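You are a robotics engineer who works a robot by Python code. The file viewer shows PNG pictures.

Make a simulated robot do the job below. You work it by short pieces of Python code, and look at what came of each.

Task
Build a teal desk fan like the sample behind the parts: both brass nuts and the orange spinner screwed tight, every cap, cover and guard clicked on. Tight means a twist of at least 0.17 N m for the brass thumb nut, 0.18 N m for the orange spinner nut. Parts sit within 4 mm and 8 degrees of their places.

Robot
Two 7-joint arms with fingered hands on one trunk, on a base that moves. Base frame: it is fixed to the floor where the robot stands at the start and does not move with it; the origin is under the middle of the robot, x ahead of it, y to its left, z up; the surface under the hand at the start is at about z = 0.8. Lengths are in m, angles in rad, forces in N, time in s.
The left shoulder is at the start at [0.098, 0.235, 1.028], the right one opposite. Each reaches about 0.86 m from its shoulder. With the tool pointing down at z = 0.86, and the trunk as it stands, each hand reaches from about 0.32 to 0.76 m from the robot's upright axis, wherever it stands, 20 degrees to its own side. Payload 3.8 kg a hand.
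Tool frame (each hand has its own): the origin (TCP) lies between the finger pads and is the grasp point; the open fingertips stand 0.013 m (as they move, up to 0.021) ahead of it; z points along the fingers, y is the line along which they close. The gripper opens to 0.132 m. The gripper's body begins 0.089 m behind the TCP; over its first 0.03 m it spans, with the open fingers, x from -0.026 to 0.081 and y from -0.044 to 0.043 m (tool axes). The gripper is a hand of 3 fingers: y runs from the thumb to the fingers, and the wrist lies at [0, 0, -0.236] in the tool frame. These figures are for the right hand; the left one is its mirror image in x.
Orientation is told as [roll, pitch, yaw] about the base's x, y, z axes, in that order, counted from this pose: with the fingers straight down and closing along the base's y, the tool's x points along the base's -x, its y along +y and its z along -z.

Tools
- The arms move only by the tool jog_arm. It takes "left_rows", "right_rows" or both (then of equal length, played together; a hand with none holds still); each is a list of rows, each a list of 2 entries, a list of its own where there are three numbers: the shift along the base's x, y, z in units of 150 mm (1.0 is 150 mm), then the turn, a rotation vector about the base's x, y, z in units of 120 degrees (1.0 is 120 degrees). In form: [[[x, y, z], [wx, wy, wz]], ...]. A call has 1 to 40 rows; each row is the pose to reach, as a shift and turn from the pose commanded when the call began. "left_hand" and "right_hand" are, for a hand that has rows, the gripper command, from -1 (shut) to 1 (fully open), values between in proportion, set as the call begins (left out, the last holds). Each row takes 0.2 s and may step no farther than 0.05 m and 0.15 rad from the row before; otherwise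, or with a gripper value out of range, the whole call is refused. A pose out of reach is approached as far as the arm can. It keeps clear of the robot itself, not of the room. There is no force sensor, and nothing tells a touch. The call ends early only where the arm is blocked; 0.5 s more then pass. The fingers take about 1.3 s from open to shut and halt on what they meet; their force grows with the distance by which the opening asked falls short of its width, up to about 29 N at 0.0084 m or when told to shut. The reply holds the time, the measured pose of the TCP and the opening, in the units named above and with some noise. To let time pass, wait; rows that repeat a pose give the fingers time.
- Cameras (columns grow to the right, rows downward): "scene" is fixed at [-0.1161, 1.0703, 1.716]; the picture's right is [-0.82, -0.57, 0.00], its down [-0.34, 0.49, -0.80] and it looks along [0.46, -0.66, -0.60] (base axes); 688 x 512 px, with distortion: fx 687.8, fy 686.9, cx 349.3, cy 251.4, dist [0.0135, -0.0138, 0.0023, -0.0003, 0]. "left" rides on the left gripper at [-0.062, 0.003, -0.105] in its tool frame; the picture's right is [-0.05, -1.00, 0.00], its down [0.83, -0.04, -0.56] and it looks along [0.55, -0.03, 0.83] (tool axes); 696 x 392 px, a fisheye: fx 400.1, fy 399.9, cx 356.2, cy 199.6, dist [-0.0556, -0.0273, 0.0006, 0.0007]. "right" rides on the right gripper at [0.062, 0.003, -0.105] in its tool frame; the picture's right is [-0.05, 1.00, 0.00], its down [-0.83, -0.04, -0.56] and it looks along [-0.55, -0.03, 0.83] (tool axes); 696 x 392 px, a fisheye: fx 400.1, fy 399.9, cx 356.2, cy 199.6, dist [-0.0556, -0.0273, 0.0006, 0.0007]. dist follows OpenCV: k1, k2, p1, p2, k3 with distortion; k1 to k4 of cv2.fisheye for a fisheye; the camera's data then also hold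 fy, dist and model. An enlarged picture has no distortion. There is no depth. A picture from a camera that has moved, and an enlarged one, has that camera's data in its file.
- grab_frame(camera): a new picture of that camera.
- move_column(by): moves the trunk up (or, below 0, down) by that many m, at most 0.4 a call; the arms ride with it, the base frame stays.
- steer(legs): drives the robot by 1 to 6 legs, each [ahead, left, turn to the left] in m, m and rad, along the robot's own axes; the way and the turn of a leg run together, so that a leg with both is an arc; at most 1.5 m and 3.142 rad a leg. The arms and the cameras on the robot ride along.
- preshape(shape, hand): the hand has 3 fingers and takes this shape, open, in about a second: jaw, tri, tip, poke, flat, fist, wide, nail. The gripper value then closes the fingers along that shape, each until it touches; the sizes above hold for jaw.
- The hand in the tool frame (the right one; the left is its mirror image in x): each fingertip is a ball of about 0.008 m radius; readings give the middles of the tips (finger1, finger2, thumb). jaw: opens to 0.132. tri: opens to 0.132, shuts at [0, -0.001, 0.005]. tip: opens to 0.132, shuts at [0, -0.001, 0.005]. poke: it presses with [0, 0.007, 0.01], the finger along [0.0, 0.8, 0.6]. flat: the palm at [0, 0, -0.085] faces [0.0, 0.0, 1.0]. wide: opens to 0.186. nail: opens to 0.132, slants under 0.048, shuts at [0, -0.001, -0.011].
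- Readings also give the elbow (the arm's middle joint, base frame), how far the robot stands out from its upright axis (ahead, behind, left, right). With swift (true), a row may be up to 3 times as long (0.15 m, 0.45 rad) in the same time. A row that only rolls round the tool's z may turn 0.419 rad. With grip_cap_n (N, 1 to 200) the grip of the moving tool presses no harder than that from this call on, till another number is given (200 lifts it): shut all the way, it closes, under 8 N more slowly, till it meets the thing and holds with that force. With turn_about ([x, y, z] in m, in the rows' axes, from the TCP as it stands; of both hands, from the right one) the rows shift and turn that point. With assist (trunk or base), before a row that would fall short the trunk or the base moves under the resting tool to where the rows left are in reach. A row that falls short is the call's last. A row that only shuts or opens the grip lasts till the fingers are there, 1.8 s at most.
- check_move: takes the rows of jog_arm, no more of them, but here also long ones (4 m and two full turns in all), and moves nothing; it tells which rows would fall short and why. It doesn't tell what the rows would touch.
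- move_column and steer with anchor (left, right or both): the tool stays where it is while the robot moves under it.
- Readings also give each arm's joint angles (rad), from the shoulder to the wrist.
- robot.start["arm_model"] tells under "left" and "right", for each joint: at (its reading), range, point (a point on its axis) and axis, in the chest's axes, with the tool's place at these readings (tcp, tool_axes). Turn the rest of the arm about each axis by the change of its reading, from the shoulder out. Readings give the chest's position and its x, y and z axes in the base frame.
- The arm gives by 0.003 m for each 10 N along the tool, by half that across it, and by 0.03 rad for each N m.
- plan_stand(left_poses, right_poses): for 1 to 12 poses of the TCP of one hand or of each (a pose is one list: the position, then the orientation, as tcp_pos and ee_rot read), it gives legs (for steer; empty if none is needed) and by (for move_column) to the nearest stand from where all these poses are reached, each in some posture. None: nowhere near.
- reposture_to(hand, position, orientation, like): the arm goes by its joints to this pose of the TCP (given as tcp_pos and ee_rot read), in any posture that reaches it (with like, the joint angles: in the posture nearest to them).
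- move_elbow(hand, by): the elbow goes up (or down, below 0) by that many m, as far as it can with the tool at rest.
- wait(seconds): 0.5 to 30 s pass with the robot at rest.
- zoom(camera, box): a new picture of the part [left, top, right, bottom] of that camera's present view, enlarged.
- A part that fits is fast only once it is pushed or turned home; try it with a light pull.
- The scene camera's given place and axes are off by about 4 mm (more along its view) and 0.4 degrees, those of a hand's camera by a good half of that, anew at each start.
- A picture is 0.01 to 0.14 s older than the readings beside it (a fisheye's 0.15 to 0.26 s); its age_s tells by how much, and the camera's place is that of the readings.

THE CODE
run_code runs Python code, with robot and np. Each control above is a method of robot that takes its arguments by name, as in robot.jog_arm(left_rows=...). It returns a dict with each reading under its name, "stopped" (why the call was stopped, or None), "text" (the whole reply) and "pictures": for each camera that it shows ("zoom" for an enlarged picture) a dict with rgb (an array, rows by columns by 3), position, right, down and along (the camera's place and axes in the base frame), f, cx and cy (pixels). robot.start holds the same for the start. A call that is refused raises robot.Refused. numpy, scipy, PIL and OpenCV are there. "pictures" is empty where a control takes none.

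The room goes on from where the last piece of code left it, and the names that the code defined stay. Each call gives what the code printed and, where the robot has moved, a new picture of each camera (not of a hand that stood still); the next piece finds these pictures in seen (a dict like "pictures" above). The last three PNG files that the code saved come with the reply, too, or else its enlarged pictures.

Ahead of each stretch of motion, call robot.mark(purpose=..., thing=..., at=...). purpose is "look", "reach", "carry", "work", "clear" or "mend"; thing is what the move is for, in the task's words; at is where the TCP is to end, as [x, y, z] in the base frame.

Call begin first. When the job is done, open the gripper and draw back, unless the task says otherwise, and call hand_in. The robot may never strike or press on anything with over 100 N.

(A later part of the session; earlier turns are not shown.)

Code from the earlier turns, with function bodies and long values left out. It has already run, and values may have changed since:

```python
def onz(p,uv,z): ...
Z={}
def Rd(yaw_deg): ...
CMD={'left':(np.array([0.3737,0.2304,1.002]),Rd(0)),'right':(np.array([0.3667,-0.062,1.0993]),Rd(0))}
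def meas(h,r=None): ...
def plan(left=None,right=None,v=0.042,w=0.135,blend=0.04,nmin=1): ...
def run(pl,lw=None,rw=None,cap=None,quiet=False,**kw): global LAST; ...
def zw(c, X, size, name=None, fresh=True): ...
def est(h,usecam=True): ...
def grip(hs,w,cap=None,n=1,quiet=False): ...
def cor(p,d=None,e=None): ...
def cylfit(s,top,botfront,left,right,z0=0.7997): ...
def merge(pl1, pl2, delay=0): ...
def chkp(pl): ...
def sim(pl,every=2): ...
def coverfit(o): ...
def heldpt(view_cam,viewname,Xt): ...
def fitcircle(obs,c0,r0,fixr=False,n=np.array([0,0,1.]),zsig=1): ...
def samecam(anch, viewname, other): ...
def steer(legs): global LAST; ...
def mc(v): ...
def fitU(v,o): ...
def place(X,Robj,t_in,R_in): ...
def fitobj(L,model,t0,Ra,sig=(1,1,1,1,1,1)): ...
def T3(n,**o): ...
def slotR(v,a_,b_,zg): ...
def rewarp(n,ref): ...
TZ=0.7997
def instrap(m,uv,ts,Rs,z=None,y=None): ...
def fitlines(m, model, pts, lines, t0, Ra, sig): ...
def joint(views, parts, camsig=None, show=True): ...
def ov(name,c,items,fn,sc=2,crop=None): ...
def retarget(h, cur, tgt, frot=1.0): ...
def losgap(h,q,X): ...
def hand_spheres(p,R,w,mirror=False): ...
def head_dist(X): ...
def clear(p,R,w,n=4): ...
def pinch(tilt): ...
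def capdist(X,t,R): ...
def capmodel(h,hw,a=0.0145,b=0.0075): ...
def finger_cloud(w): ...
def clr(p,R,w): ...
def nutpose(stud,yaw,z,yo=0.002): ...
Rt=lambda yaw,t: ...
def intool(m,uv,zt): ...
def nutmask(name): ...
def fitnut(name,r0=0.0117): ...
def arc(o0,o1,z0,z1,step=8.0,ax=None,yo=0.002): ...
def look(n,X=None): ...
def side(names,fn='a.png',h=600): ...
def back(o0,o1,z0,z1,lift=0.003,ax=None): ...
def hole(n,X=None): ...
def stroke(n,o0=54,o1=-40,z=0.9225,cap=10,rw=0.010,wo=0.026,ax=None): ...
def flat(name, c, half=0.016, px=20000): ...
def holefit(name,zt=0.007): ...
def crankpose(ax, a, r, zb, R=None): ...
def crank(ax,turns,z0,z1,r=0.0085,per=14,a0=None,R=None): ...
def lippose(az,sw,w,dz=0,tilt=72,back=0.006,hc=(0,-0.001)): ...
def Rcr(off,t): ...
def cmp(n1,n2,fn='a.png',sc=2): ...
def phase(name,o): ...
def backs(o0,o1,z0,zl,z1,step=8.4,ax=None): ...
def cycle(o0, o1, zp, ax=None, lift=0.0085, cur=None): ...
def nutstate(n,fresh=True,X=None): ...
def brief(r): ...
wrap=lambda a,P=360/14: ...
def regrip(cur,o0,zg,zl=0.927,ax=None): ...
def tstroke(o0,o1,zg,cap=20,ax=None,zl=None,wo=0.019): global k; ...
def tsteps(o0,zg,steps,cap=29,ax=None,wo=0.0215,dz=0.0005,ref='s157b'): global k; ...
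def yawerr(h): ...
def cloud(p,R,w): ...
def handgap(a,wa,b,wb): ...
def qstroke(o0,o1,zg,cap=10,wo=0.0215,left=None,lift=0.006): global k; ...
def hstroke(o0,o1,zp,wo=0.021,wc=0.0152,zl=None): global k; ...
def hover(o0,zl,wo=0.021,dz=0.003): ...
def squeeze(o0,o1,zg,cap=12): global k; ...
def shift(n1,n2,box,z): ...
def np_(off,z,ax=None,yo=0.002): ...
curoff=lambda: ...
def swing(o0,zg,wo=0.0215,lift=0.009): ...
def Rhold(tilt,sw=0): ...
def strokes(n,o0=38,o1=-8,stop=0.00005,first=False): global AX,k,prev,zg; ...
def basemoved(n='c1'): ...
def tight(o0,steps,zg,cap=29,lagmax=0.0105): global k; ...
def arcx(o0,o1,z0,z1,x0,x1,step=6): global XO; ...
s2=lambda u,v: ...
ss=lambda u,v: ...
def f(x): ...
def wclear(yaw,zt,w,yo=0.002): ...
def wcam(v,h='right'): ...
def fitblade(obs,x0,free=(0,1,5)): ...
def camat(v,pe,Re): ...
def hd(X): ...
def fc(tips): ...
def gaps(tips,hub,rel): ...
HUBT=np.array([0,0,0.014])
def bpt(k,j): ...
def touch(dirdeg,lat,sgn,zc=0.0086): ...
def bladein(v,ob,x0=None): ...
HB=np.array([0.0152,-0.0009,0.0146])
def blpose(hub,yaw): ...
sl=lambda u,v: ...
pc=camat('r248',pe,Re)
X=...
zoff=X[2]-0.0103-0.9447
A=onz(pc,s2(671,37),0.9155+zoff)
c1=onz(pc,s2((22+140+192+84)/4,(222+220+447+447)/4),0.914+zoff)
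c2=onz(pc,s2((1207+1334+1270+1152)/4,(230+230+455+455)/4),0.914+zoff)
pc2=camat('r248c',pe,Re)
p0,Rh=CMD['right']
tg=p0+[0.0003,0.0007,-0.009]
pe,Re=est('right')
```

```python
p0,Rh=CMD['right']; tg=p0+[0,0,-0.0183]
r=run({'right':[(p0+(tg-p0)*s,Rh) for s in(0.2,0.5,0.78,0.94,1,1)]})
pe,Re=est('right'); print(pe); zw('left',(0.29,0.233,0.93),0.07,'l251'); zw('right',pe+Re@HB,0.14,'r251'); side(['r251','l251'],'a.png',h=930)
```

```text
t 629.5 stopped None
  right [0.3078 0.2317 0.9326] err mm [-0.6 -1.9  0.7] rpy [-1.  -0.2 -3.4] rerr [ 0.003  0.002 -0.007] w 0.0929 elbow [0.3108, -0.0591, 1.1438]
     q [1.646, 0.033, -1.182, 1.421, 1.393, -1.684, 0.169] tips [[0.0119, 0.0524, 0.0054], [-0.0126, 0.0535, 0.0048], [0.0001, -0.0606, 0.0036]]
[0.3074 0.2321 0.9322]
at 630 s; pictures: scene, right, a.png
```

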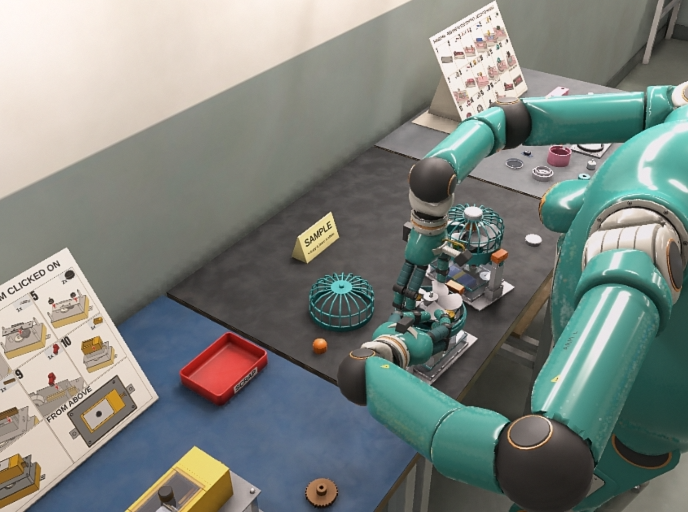

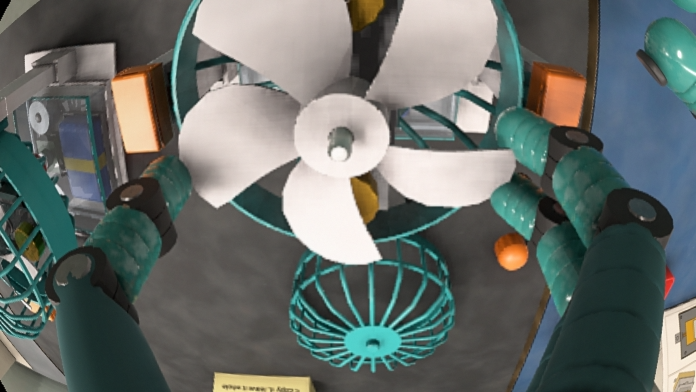

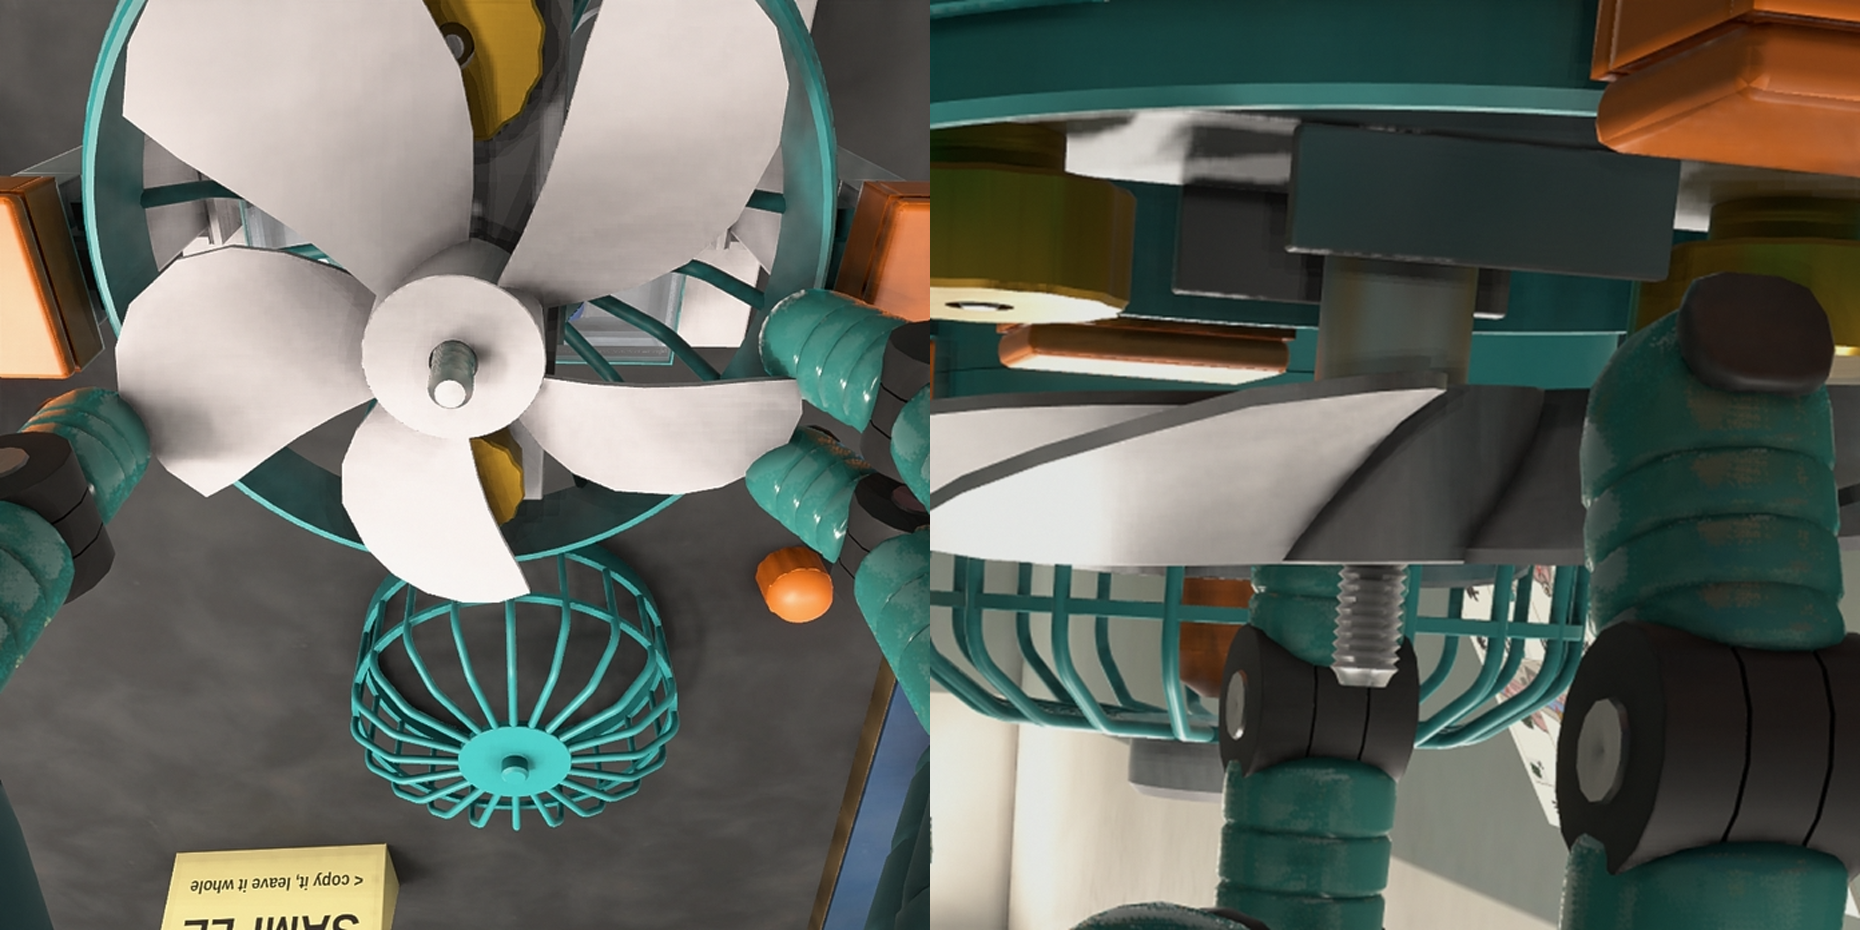

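```python
zw('right',(0.46,0.342,0.812),0.06,'r252sp'); zw('scene',(0.46,0.342,0.812),0.06,'s252sp'); zw('right',(0.489,0.228,0.83),0.17,'r252fg'); zw('scene',(0.489,0.228,0.83),0.17,'s252fg')
PR252=est('right')
side(['r252sp','s252sp'],'a.png',h=696); side(['r252fg'],'b.png',h=1392); side(['s252fg'],'c.png',h=1020); print(Z['s252sp']['rgb'].shape)
```

```text
(510, 688, 3)
at 630 s; pictures: a.png, b.png, c.png
```

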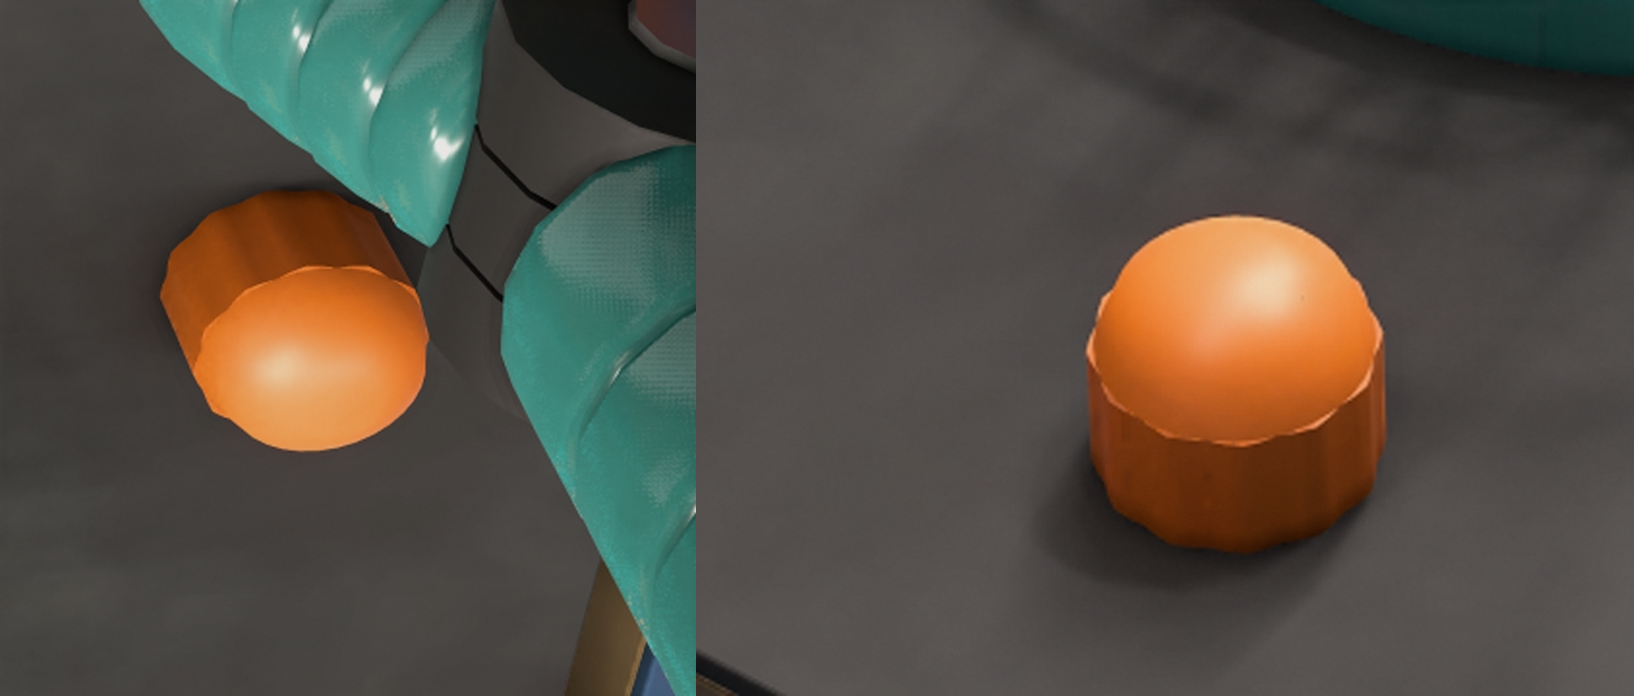

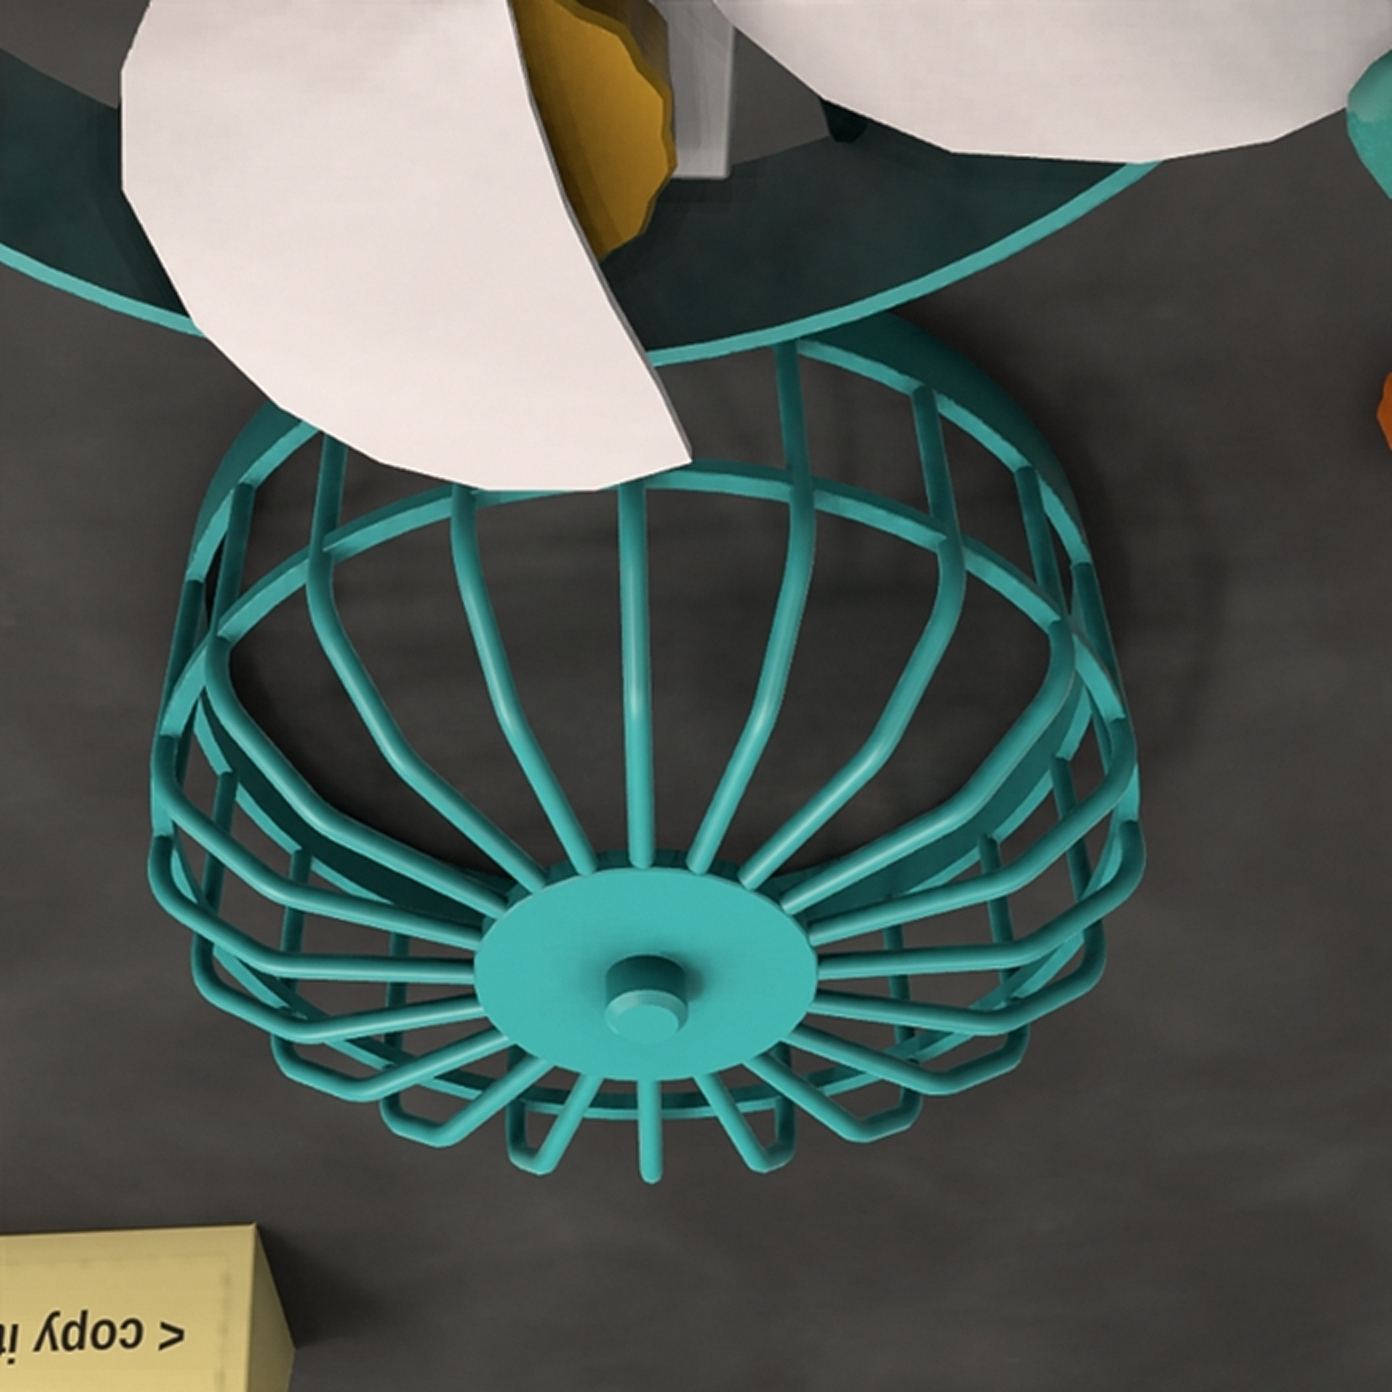

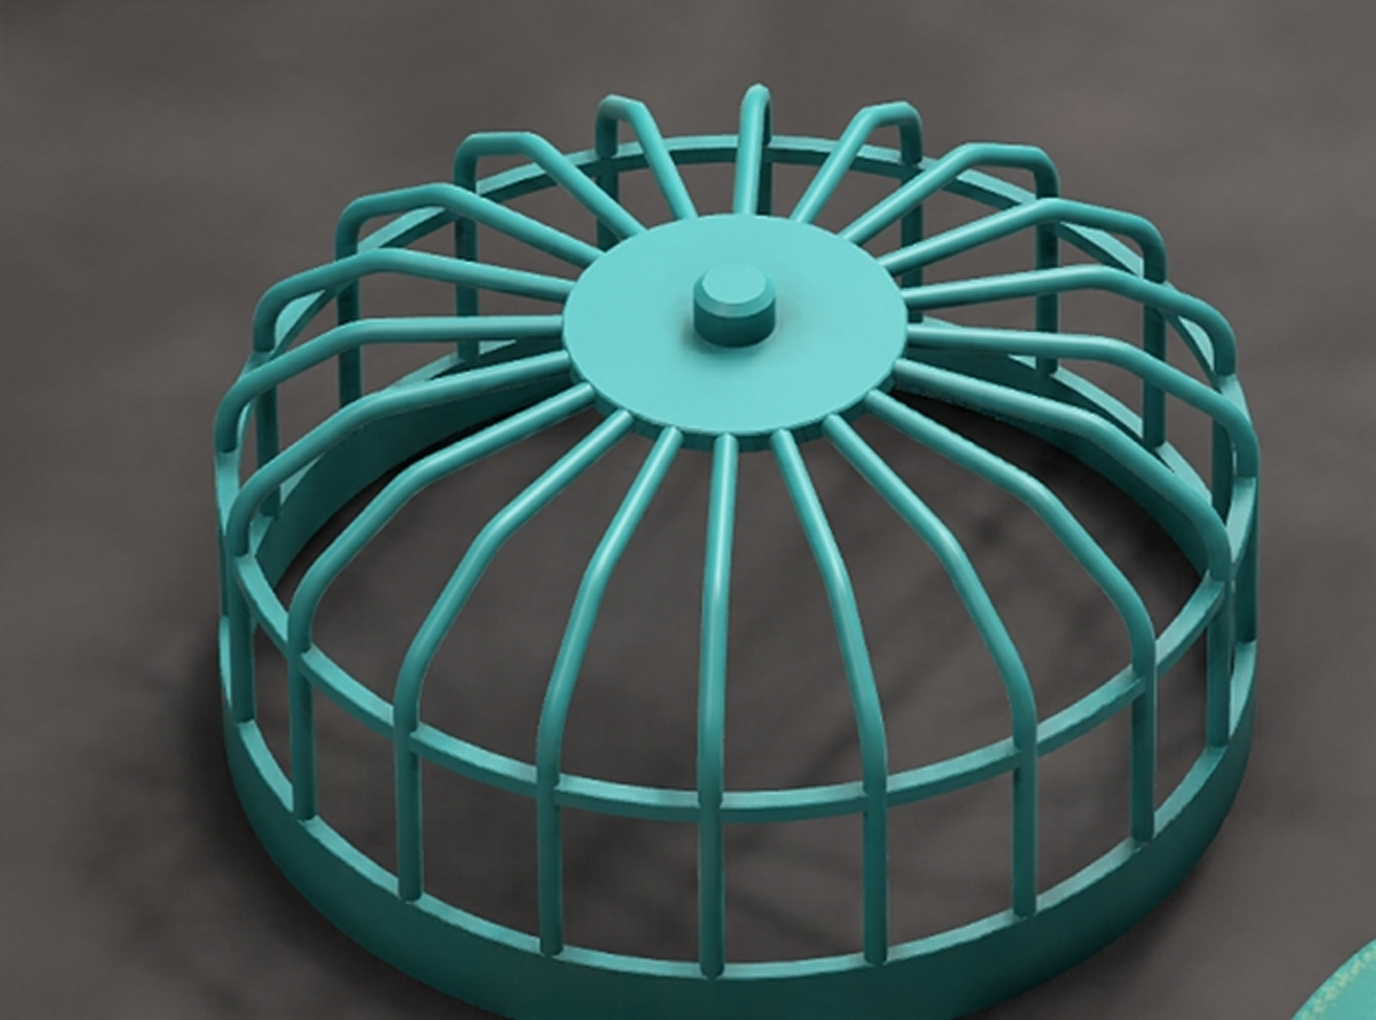

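```python
pS=cor(Z['s252sp'],e=np.zeros(6)); pR=camat('r252sp',*PR252); sq=lambda u,v:((u-696+0.5)*510/696-0.5,(v+0.5)*510/696-0.5)
b1=fitcircle([(pS,[sq(*u) for u in[(1092,462),(1112,508),(1170,545),(1245,553),(1320,536),(1372,490),(1385,440)]])],np.array([0.46,0.342,TZ]),0.012,zsig=1e-6)
b2=fitcircle([(pR,[(161,293),(171,250),(213,211),(272,191),(330,194),(377,220)])],np.array([0.46,0.342,TZ]),b1[3],fixr=True,zsig=1e-6)
for z in (0.812,0.814,0.816):
    fitcircle([(pS,[sq(*u) for u in[(1087,352),(1106,400),(1167,437),(1247,445),(1322,428),(1369,385),(1384,330),(1103,297)]])],np.array([0.46,0.342,z]),0.012,zsig=1e-6)
    fitcircle([(pR,[(194,372),(207,324),(249,285),(310,266),(372,268),(416,292),(429,342),(212,411)])],np.array([0.46,0.342,z]),0.012,zsig=1e-6)
```

```text
circle [0.4587 0.3409 0.7997 0.013 ] base mm [165.1 119.5 799.7] res [0, 0, 0, -1, 1, 0, 0]
circle [0.459  0.3398 0.7997 0.013 ] base mm [165.5 118.4 799.7] res [-2, 1, 1, 0, -2, 1]
circle [0.4592 0.3401 0.812  0.0131] base mm [165.6 118.7 812. ] res [0, 1, 0, -2, 2, 0, 0, 0]
circle [0.4595 0.34   0.812  0.0129] base mm [166.  118.7 812. ] res [-1, 0, 2, -1, -1, 1, 0, 1]
circle [0.4579 0.3417 0.814  0.0131] base mm [164.3 120.3 814. ] res [0, 1, 0, -2, 2, 0, 0, 0]
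circle [0.4576 0.3391 0.814  0.0128] base mm [164.1 117.7 814. ] res [-1, 0, 2, -1, -1, 1, 0, 1]
circle [0.4566 0.3433 0.816  0.013 ] base mm [162.9 121.8 816. ] res [0, 1, 0, -2, 2, 0, 0, 0]
circle [0.4556 0.3383 0.816  0.0127] base mm [162.2 116.7 816. ] res [-1, 0, 2, -1, -1, 1, 0, 1]
at 630 s; pictures: none, as the robot has not moved
```

```python
robot.mark(purpose='clear',thing='white blade',at=[0.308,0.232,0.985])
r=grip(['right'],0.116,cap=40,quiet=True); brief(r); print(r['right_fingertips'])
zw('left',(0.29,0.233,0.93),0.07,'l253'); zw('right',(0.291,0.233,0.934),0.14,'r253'); side(['r253','l253'],'a.png',h=930)
SP=np.array([0.4589,0.3403]); RS=Rd(104)
pR,RR=CMD['right']; pL,RL=CMD['left']
hovL=np.r_[SP,0.848]-RS@[0,0.002,0]+[0.001,0,0]
plR=plan(right=[(pR+[0,0,0.055],RR),((0.45,0.13,1.005),Rd(-5)),((0.47,-0.05,0.99),Rd(-5)),((0.43,-0.17,0.95),Rd(-5))],blend=0.04,v=0.04)
plL=plan(left=[((0.30,0.385,0.98),Rhold(50,9)),((0.43,0.375,0.92),RS),(hovL,RS)],blend=0.05,v=0.035,w=0.12)
plL['left']+= [plL['left'][-1]]*2
pl=merge(plR,plL,2); sim(pl,2); chkp(pl); print([handgap(a,0.03,b,0.116) for a,b in zip(pl['left'],pl['right'])])
```

```text
t 630.9 None errR [-1.6 -1.5 -2.2] errL [-0.7  1.2  1.5] w 0.1151 0.0041
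[[0.0119, 0.066, 0.0048], [-0.0119, 0.066, 0.0051], [-0.0002, -0.0685, 0.0038]]
0  l [0.25  0.315 0.963] el [-0.03  0.62  1.15] e0 r [0.308 0.234 0.941] el [ 0.31 -0.06  1.15] e0 gap 0.10
2  l [0.254 0.32  0.964] el [-0.03  0.62  1.16] e0 r [0.335 0.214 0.99 ] el [ 0.32 -0.08  1.18] e0 gap 0.14
4  l [0.28  0.355 0.972] el [-0.01  0.62  1.21] e0 r [0.396 0.17  0.998] el [ 0.33 -0.12  1.18] e0 gap 0.22
6  l [0.315 0.378 0.97 ] el [0.03 0.62 1.24] e0 r [0.447 0.117 1.003] el [ 0.33 -0.15  1.19] e0 gap 0.29
8  l [0.343 0.382 0.96 ] el [0.05 0.62 1.21] e0 r [0.46  0.044 0.998] el [ 0.33 -0.22  1.18] e0 gap 0.36
10  l [0.375 0.379 0.945] el [0.1  0.61 1.17] e0 r [ 0.467 -0.031  0.991] el [ 0.32 -0.28  1.17] e0 gap 0.42
12  l [0.405 0.376 0.93 ] el [0.16 0.58 1.15] e0 r [ 0.453 -0.102  0.973] el [ 0.29 -0.35  1.16] e0 gap 0.48
14  l [0.435 0.366 0.902] el [0.2  0.55 1.13] e0 r [ 0.433 -0.162  0.953] el [ 0.25 -0.4   1.16] e0 gap 0.48
16  l [0.459 0.344 0.855] el [0.22 0.53 1.1 ] e0 r [ 0.43 -0.17  0.95] el [ 0.24 -0.4   1.16] e0 gap 0.48
18  l [0.462 0.341 0.848] el [0.23 0.52 1.1 ] e0 r [ 0.43 -0.17  0.95] el [ 0.24 -0.4   1.16] e0 gap 0.48
19  l [0.462 0.341 0.848] el [0.23 0.52 1.1 ] e0 r [ 0.43 -0.17  0.95] el [ 0.24 -0.4   1.16] e0 gap 0.48
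{'right': [1.26, 1.1, -0.95, 1.85, 1.5, -1.67, -0.49], 'left': [1.04, 1.04, -0.9, 1.64, -1.84, 1.55, 1.0]}
20 rows: every row is in reach
left fingertips at the last pose, as now bent (base frame): [[0.448, 0.351, 0.845], [0.454, 0.327, 0.844], [0.472, 0.344, 0.845]]
right fingertips at the last pose, as now bent (base frame): [[0.422, -0.104, 0.944], [0.446, -0.106, 0.944], [0.422, -0.239, 0.945]]
[np.float64(10.4), np.float64(15.1), np.float64(45.6), np.float64(82.6), np.float64(124.0), np.float64(162.7), np.float64(199.3), np.float64(234.0), np.float64(267.7), np.float64(289.9), np.float64(307.4), np.float64(325.0), np.float64(341.5), np.float64(359.2), np.float64(372.3), np.float64(367.5), np.float64(357.2), np.float64(354.1), np.float64(354.1), np.float64(354.1)]
at 631 s; pictures: scene, right, a.png
```

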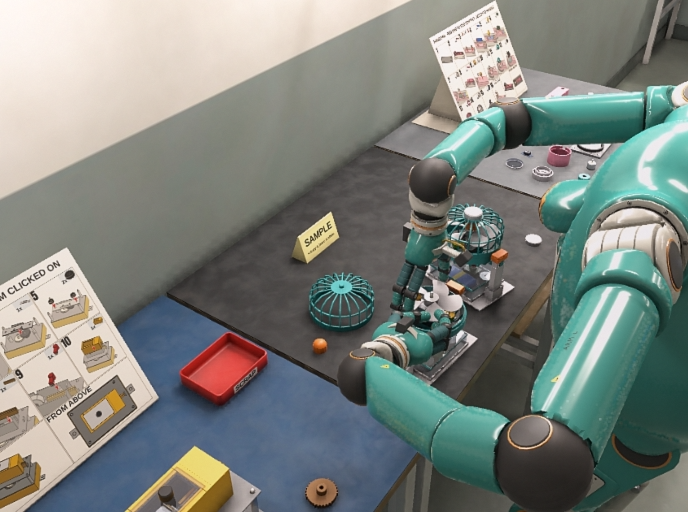

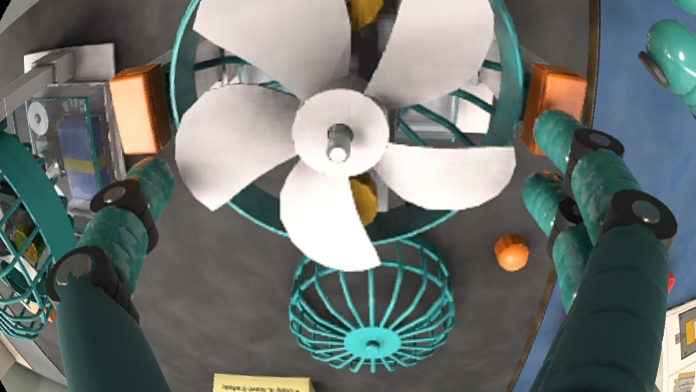

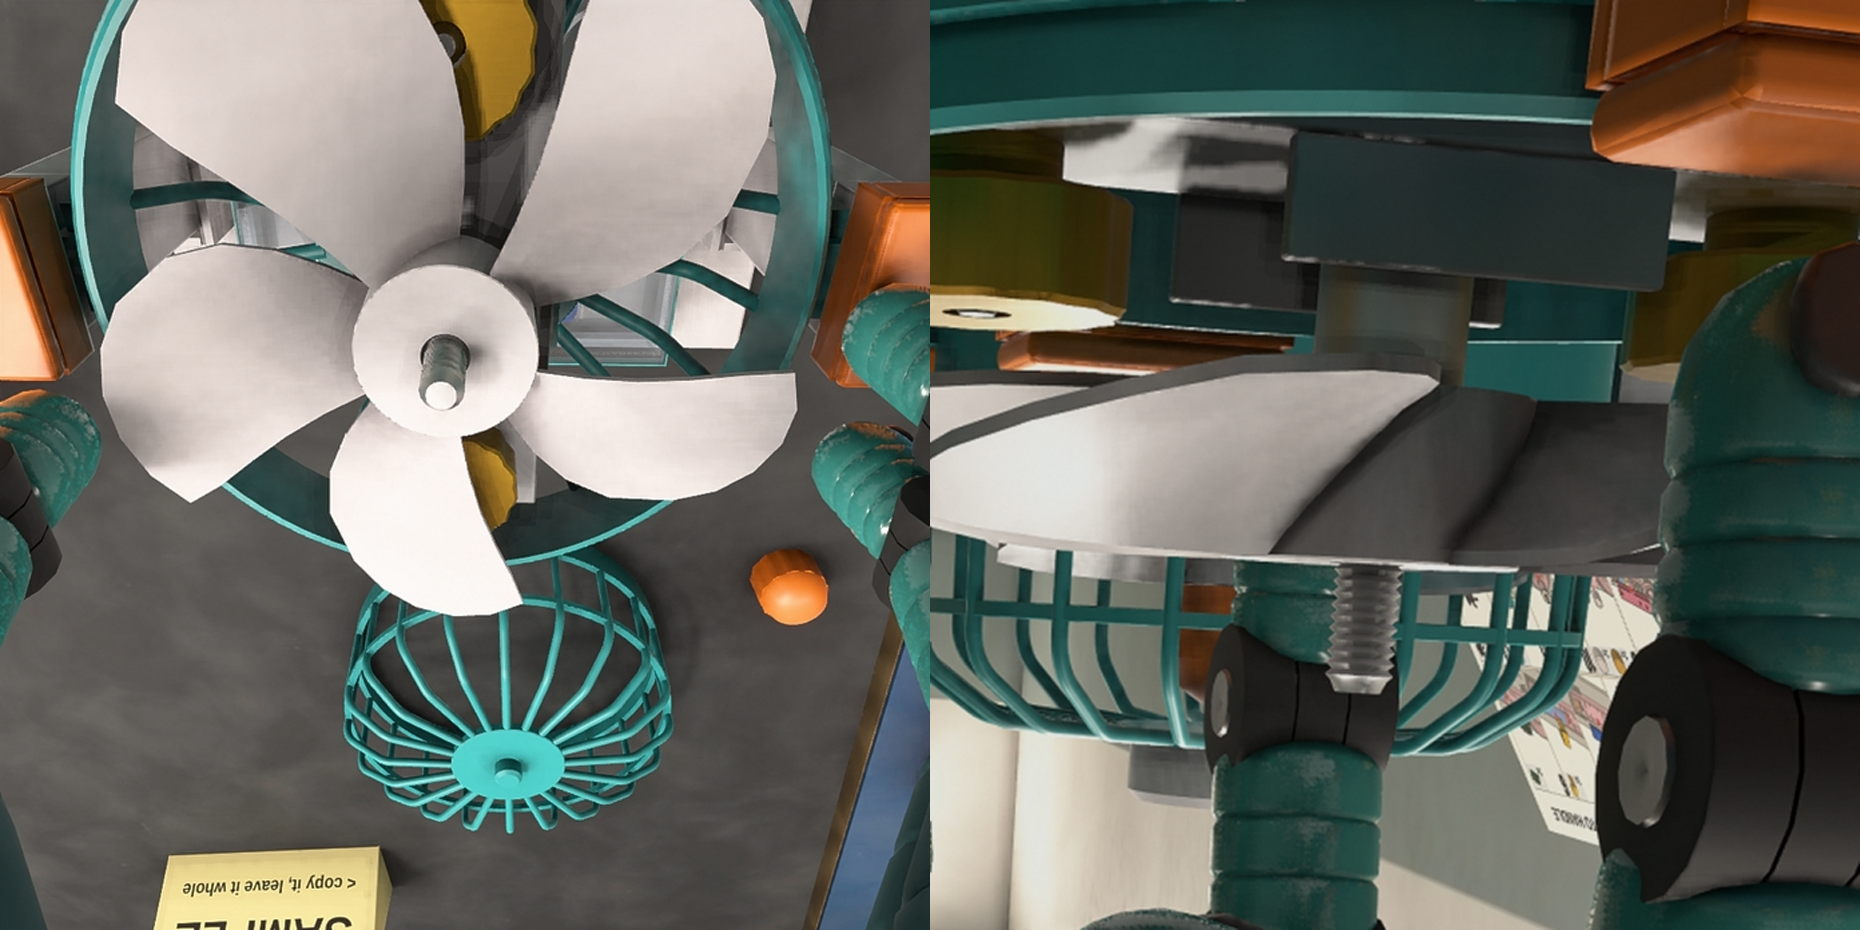

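```python
robot.mark(purpose='reach',thing='orange spinner nut',at=[0.461,0.341,0.816])
r=run(pl,lw=0.031,cap=40)
pe,Re=est('left'); zw('left',(*SP,0.812),0.07,'l254'); zw('scene',(0.291,0.233,0.92),0.17,'s254'); side(['l254','s254'],'a.png',h=696)
```

```text
t 635.0 stopped None
  right [ 0.4266 -0.1683  0.949 ] err mm [-3.4  1.7 -1. ] rpy [ 0.  -0.1 -5.2] rerr [-0.    -0.001 -0.004] w 0.1152 elbow [0.2433, -0.4049, 1.1559]
     q [1.26, 1.107, -0.948, 1.869, 1.503, -1.672, -0.473] tips [[0.0119, 0.066, 0.0048], [-0.0119, 0.066, 0.0051], [-0.0002, -0.0685, 0.0038]]
  left [0.4596 0.3416 0.8501] err mm [-2.2  0.8  2.1] rpy [ -0.1   0.2 103.6] rerr [-0.003 -0.003 -0.007] w 0.0307 elbow [0.2232, 0.5261, 1.1024]
     q [1.038, 1.054, -0.904, 1.656, -1.822, 1.545, 0.993] tips [[-0.0126, 0.0231, 0.0052], [0.0112, 0.0225, 0.0052], [0.0, -0.024, 0.0035]]
at 635 s; pictures: scene, right, left, a.png
```

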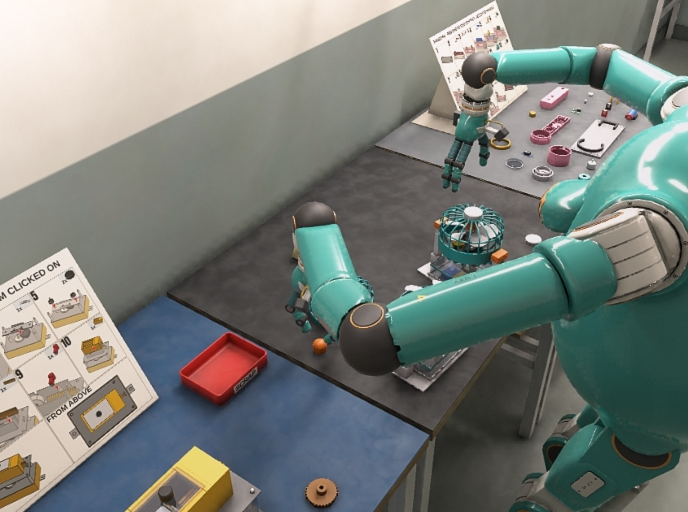

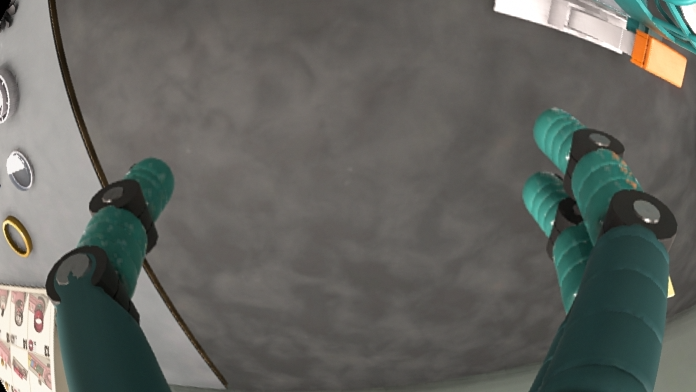

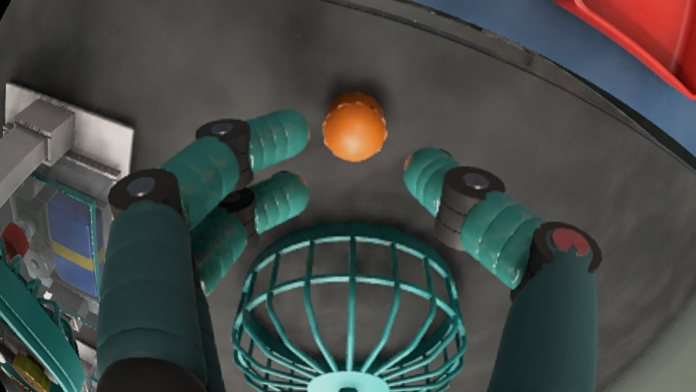

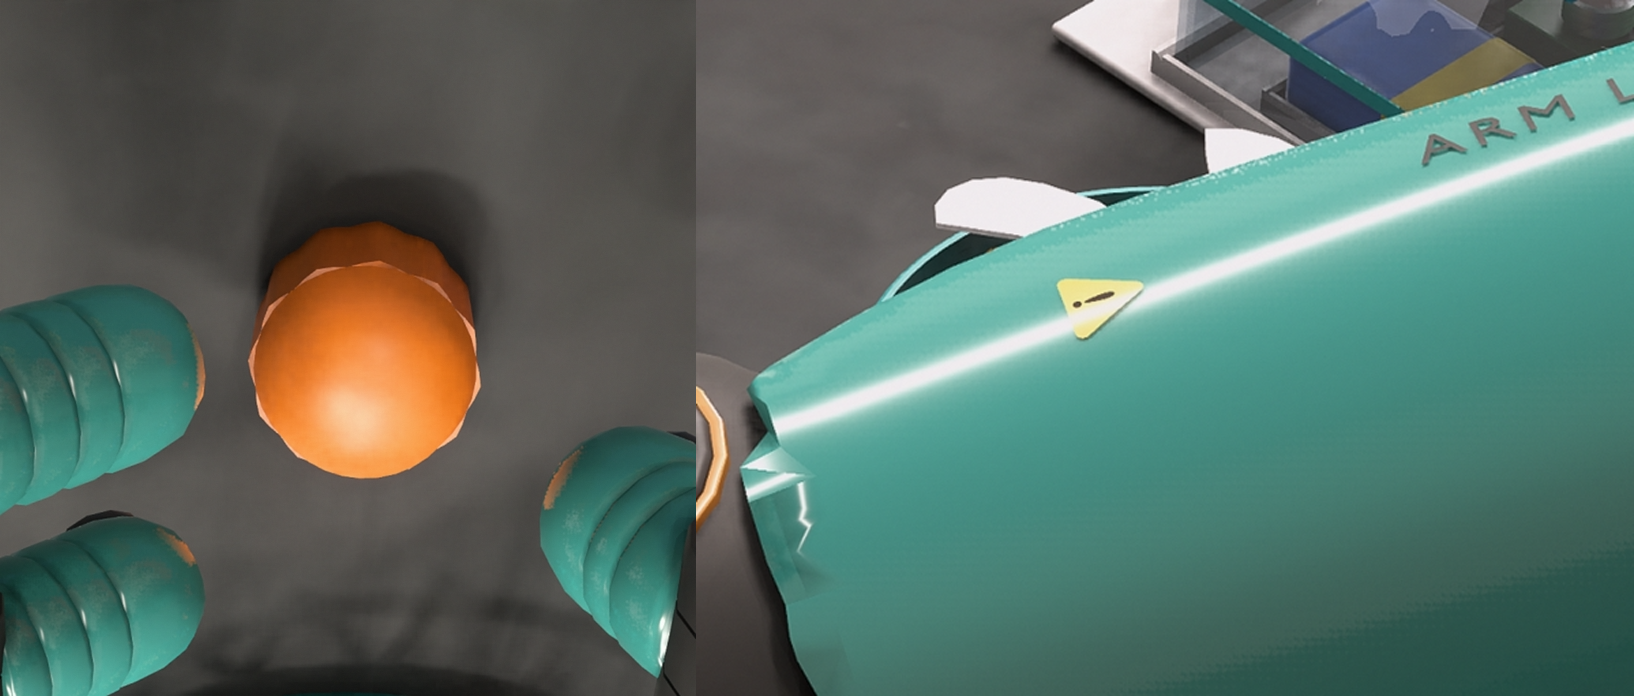

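```python
pc=camat('l254',pe,Re); print(pe)
c=fitcircle([(pc,[(248,357),(265,302),(316,268),(379,260),(437,282),(474,327),(481,386),(462,434),(258,412)])],np.array([0.459,0.340,0.8122]),0.013,zsig=1e-6)
print(Re.T@(c[:3]-pe))
c2=fitcircle([(pc,[(277,262),(321,230),(379,221),(432,241),(467,286)])],np.array([0.459,0.340,TZ]),c[3],fixr=True,zsig=1e-6)
print(Re.T@(c2[:3]-pe))
```

```text
[0.4597 0.3418 0.85  ]
circle [0.4596 0.3395 0.8122 0.0133] base mm [166.1 118.1 812.2] res [-1, 4, 0, -1, -1, -1, -1, 2, -2]
[0.002  0.0007 0.0378]
circle [0.4596 0.3394 0.7997 0.0133] base mm [166.1 118.1 799.7] res [0, -1, 1, 1, -1]
[0.0021 0.0007 0.0503]
at 635 s; pictures: none, as the robot has not moved
```

```python
p0=CMD['left'][0]; tg=p0+RS@[0.002,-0.0013,0]; tg[2]=0.8148
r=run({'left':[(p0+(tg-p0)*np.array([a,a,s]),RS) for a,s in((0.6,0.15),(1,0.45),(1,0.75),(1,0.94),(1,1),(1,1))]})
pe,Re=est('left'); print(pe,Re.T@(c[:3]-pe)); zw('left',(*SP,0.812),0.07,'l255'); zw('scene',(*SP,0.812),0.08,'s255'); side(['l255','s255'],'a.png',h=696)
```

```text
t 636.3 stopped None
  left [0.461  0.3411 0.818 ] err mm [-2.6  1.9  3.2] rpy [ -0.1   0.2 103.6] rerr [-0.003 -0.003 -0.007] w 0.0307 elbow [0.221, 0.521, 1.0834]
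     q [1.007, 1.012, -0.934, 1.606, -1.869, 1.491, 0.976] tips [[-0.0126, 0.0231, 0.0052], [0.0112, 0.0225, 0.0052], [0.0, -0.024, 0.0035]]
[0.4617 0.3404 0.8172] [0.0004 0.0023 0.005 ]
at 636 s; pictures: scene, left, a.png
```

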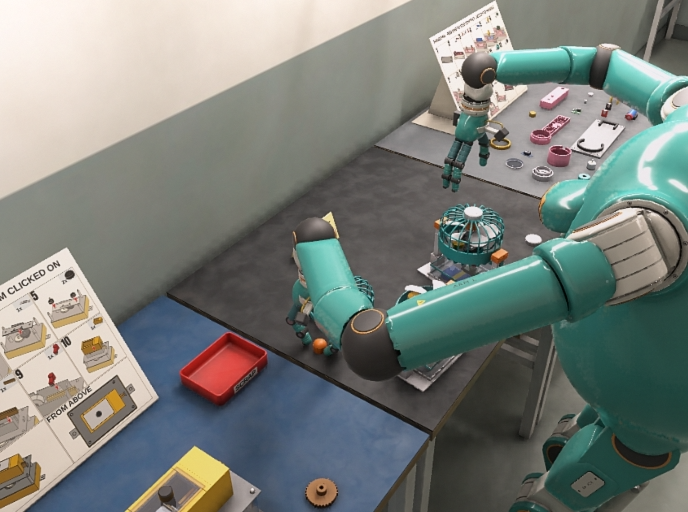

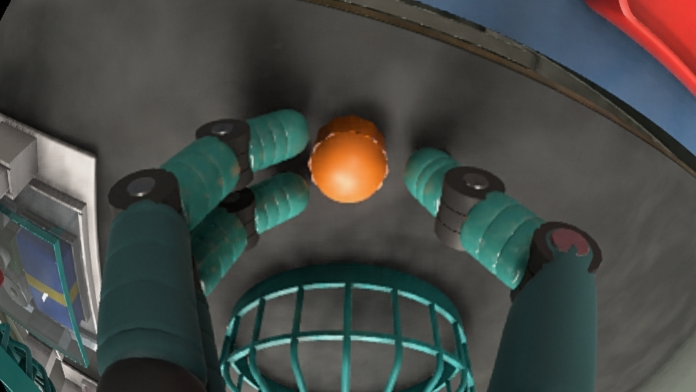

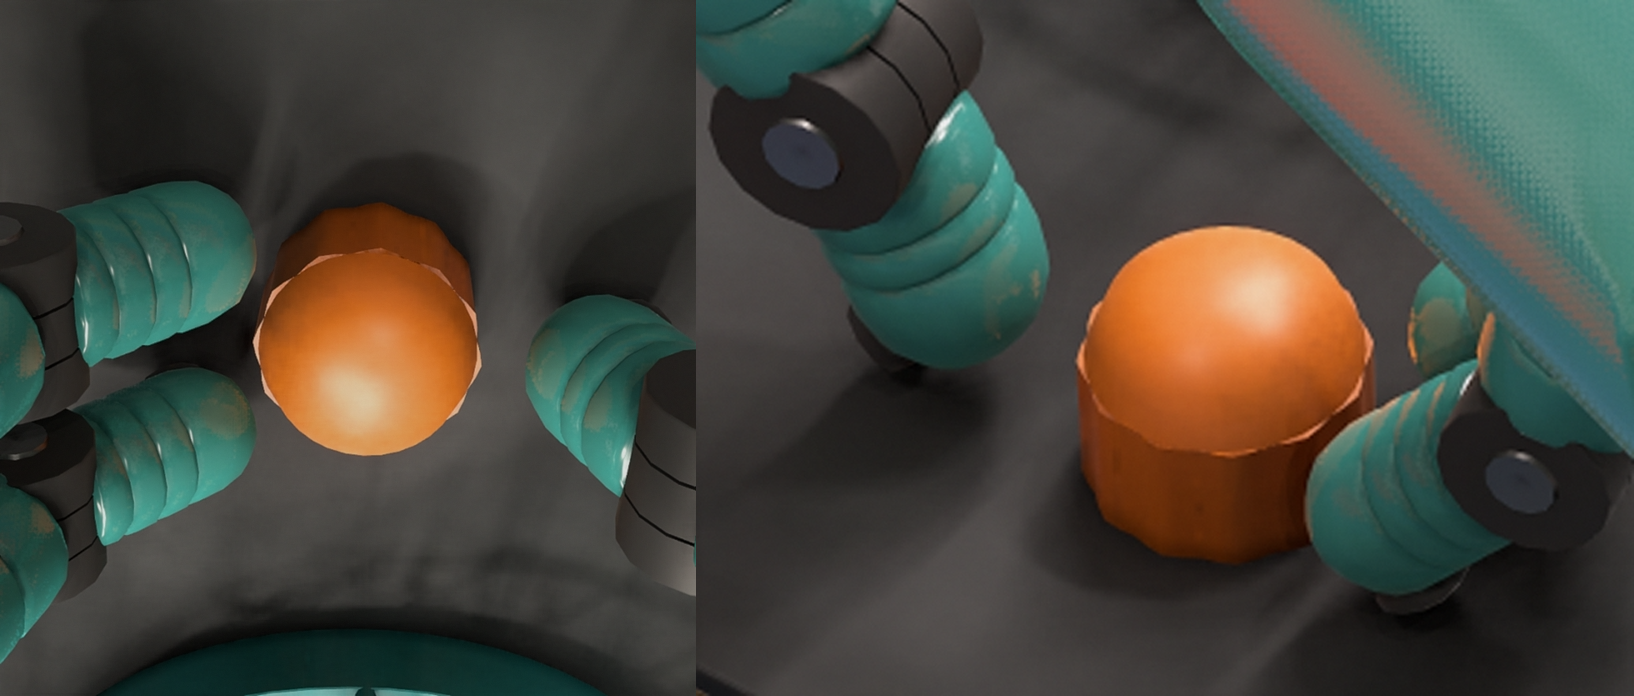

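```python
p0=CMD['left'][0]+[0,0,-0.002]
r=run({'left':[(p0,RS)]},quiet=True)
r=grip(['left'],0.0,cap=8,n=2); print(est('left')[0])
zw('left',(*SP,0.812),0.07,'l256'); zw('scene',(*SP,0.812),0.08,'s256'); P256=est('left')
robot.mark(purpose='carry',thing='orange spinner nut',at=[0.291,0.233,0.955])
r=run({'left':[(p0+[0,0,dz],RS) for dz in(0.003,0.010,0.018,0.022)]})
zw('left',meas('left')[0]-[0,0,0.004],0.07,'l257'); side(['l256','s256'],'a.png',h=696); side(['l257'],'b.png',h=696)
```

```text
t 638.2 stopped None
  left [0.4625 0.3381 0.8143] err mm [-1.1 -1.1  1.5] rpy [ -0.1   0.1 103.6] rerr [-0.002 -0.001 -0.007] w 0.018 elbow [0.2242, 0.5196, 1.084]
     q [1.007, 1.007, -0.935, 1.599, -1.871, 1.489, 0.976] tips [[-0.0117, 0.0191, 0.0047], [0.0122, 0.0159, 0.0044], [-0.0001, -0.0169, 0.0041]]
[0.4627 0.3388 0.8145]
t 639.4 stopped None
  left [0.4608 0.3398 0.8368] err mm [-2.8  0.6  2. ] rpy [ -0.1   0.2 103.6] rerr [-0.003 -0.003 -0.007] w 0.0178 elbow [0.2213, 0.5219, 1.0927]
     q [1.028, 1.033, -0.918, 1.634, -1.845, 1.524, 0.988] tips [[-0.0117, 0.0191, 0.0047], [0.0122, 0.0159, 0.0044], [-0.0001, -0.0169, 0.0041]]
at 639 s; pictures: scene, left, a.png, b.png
```

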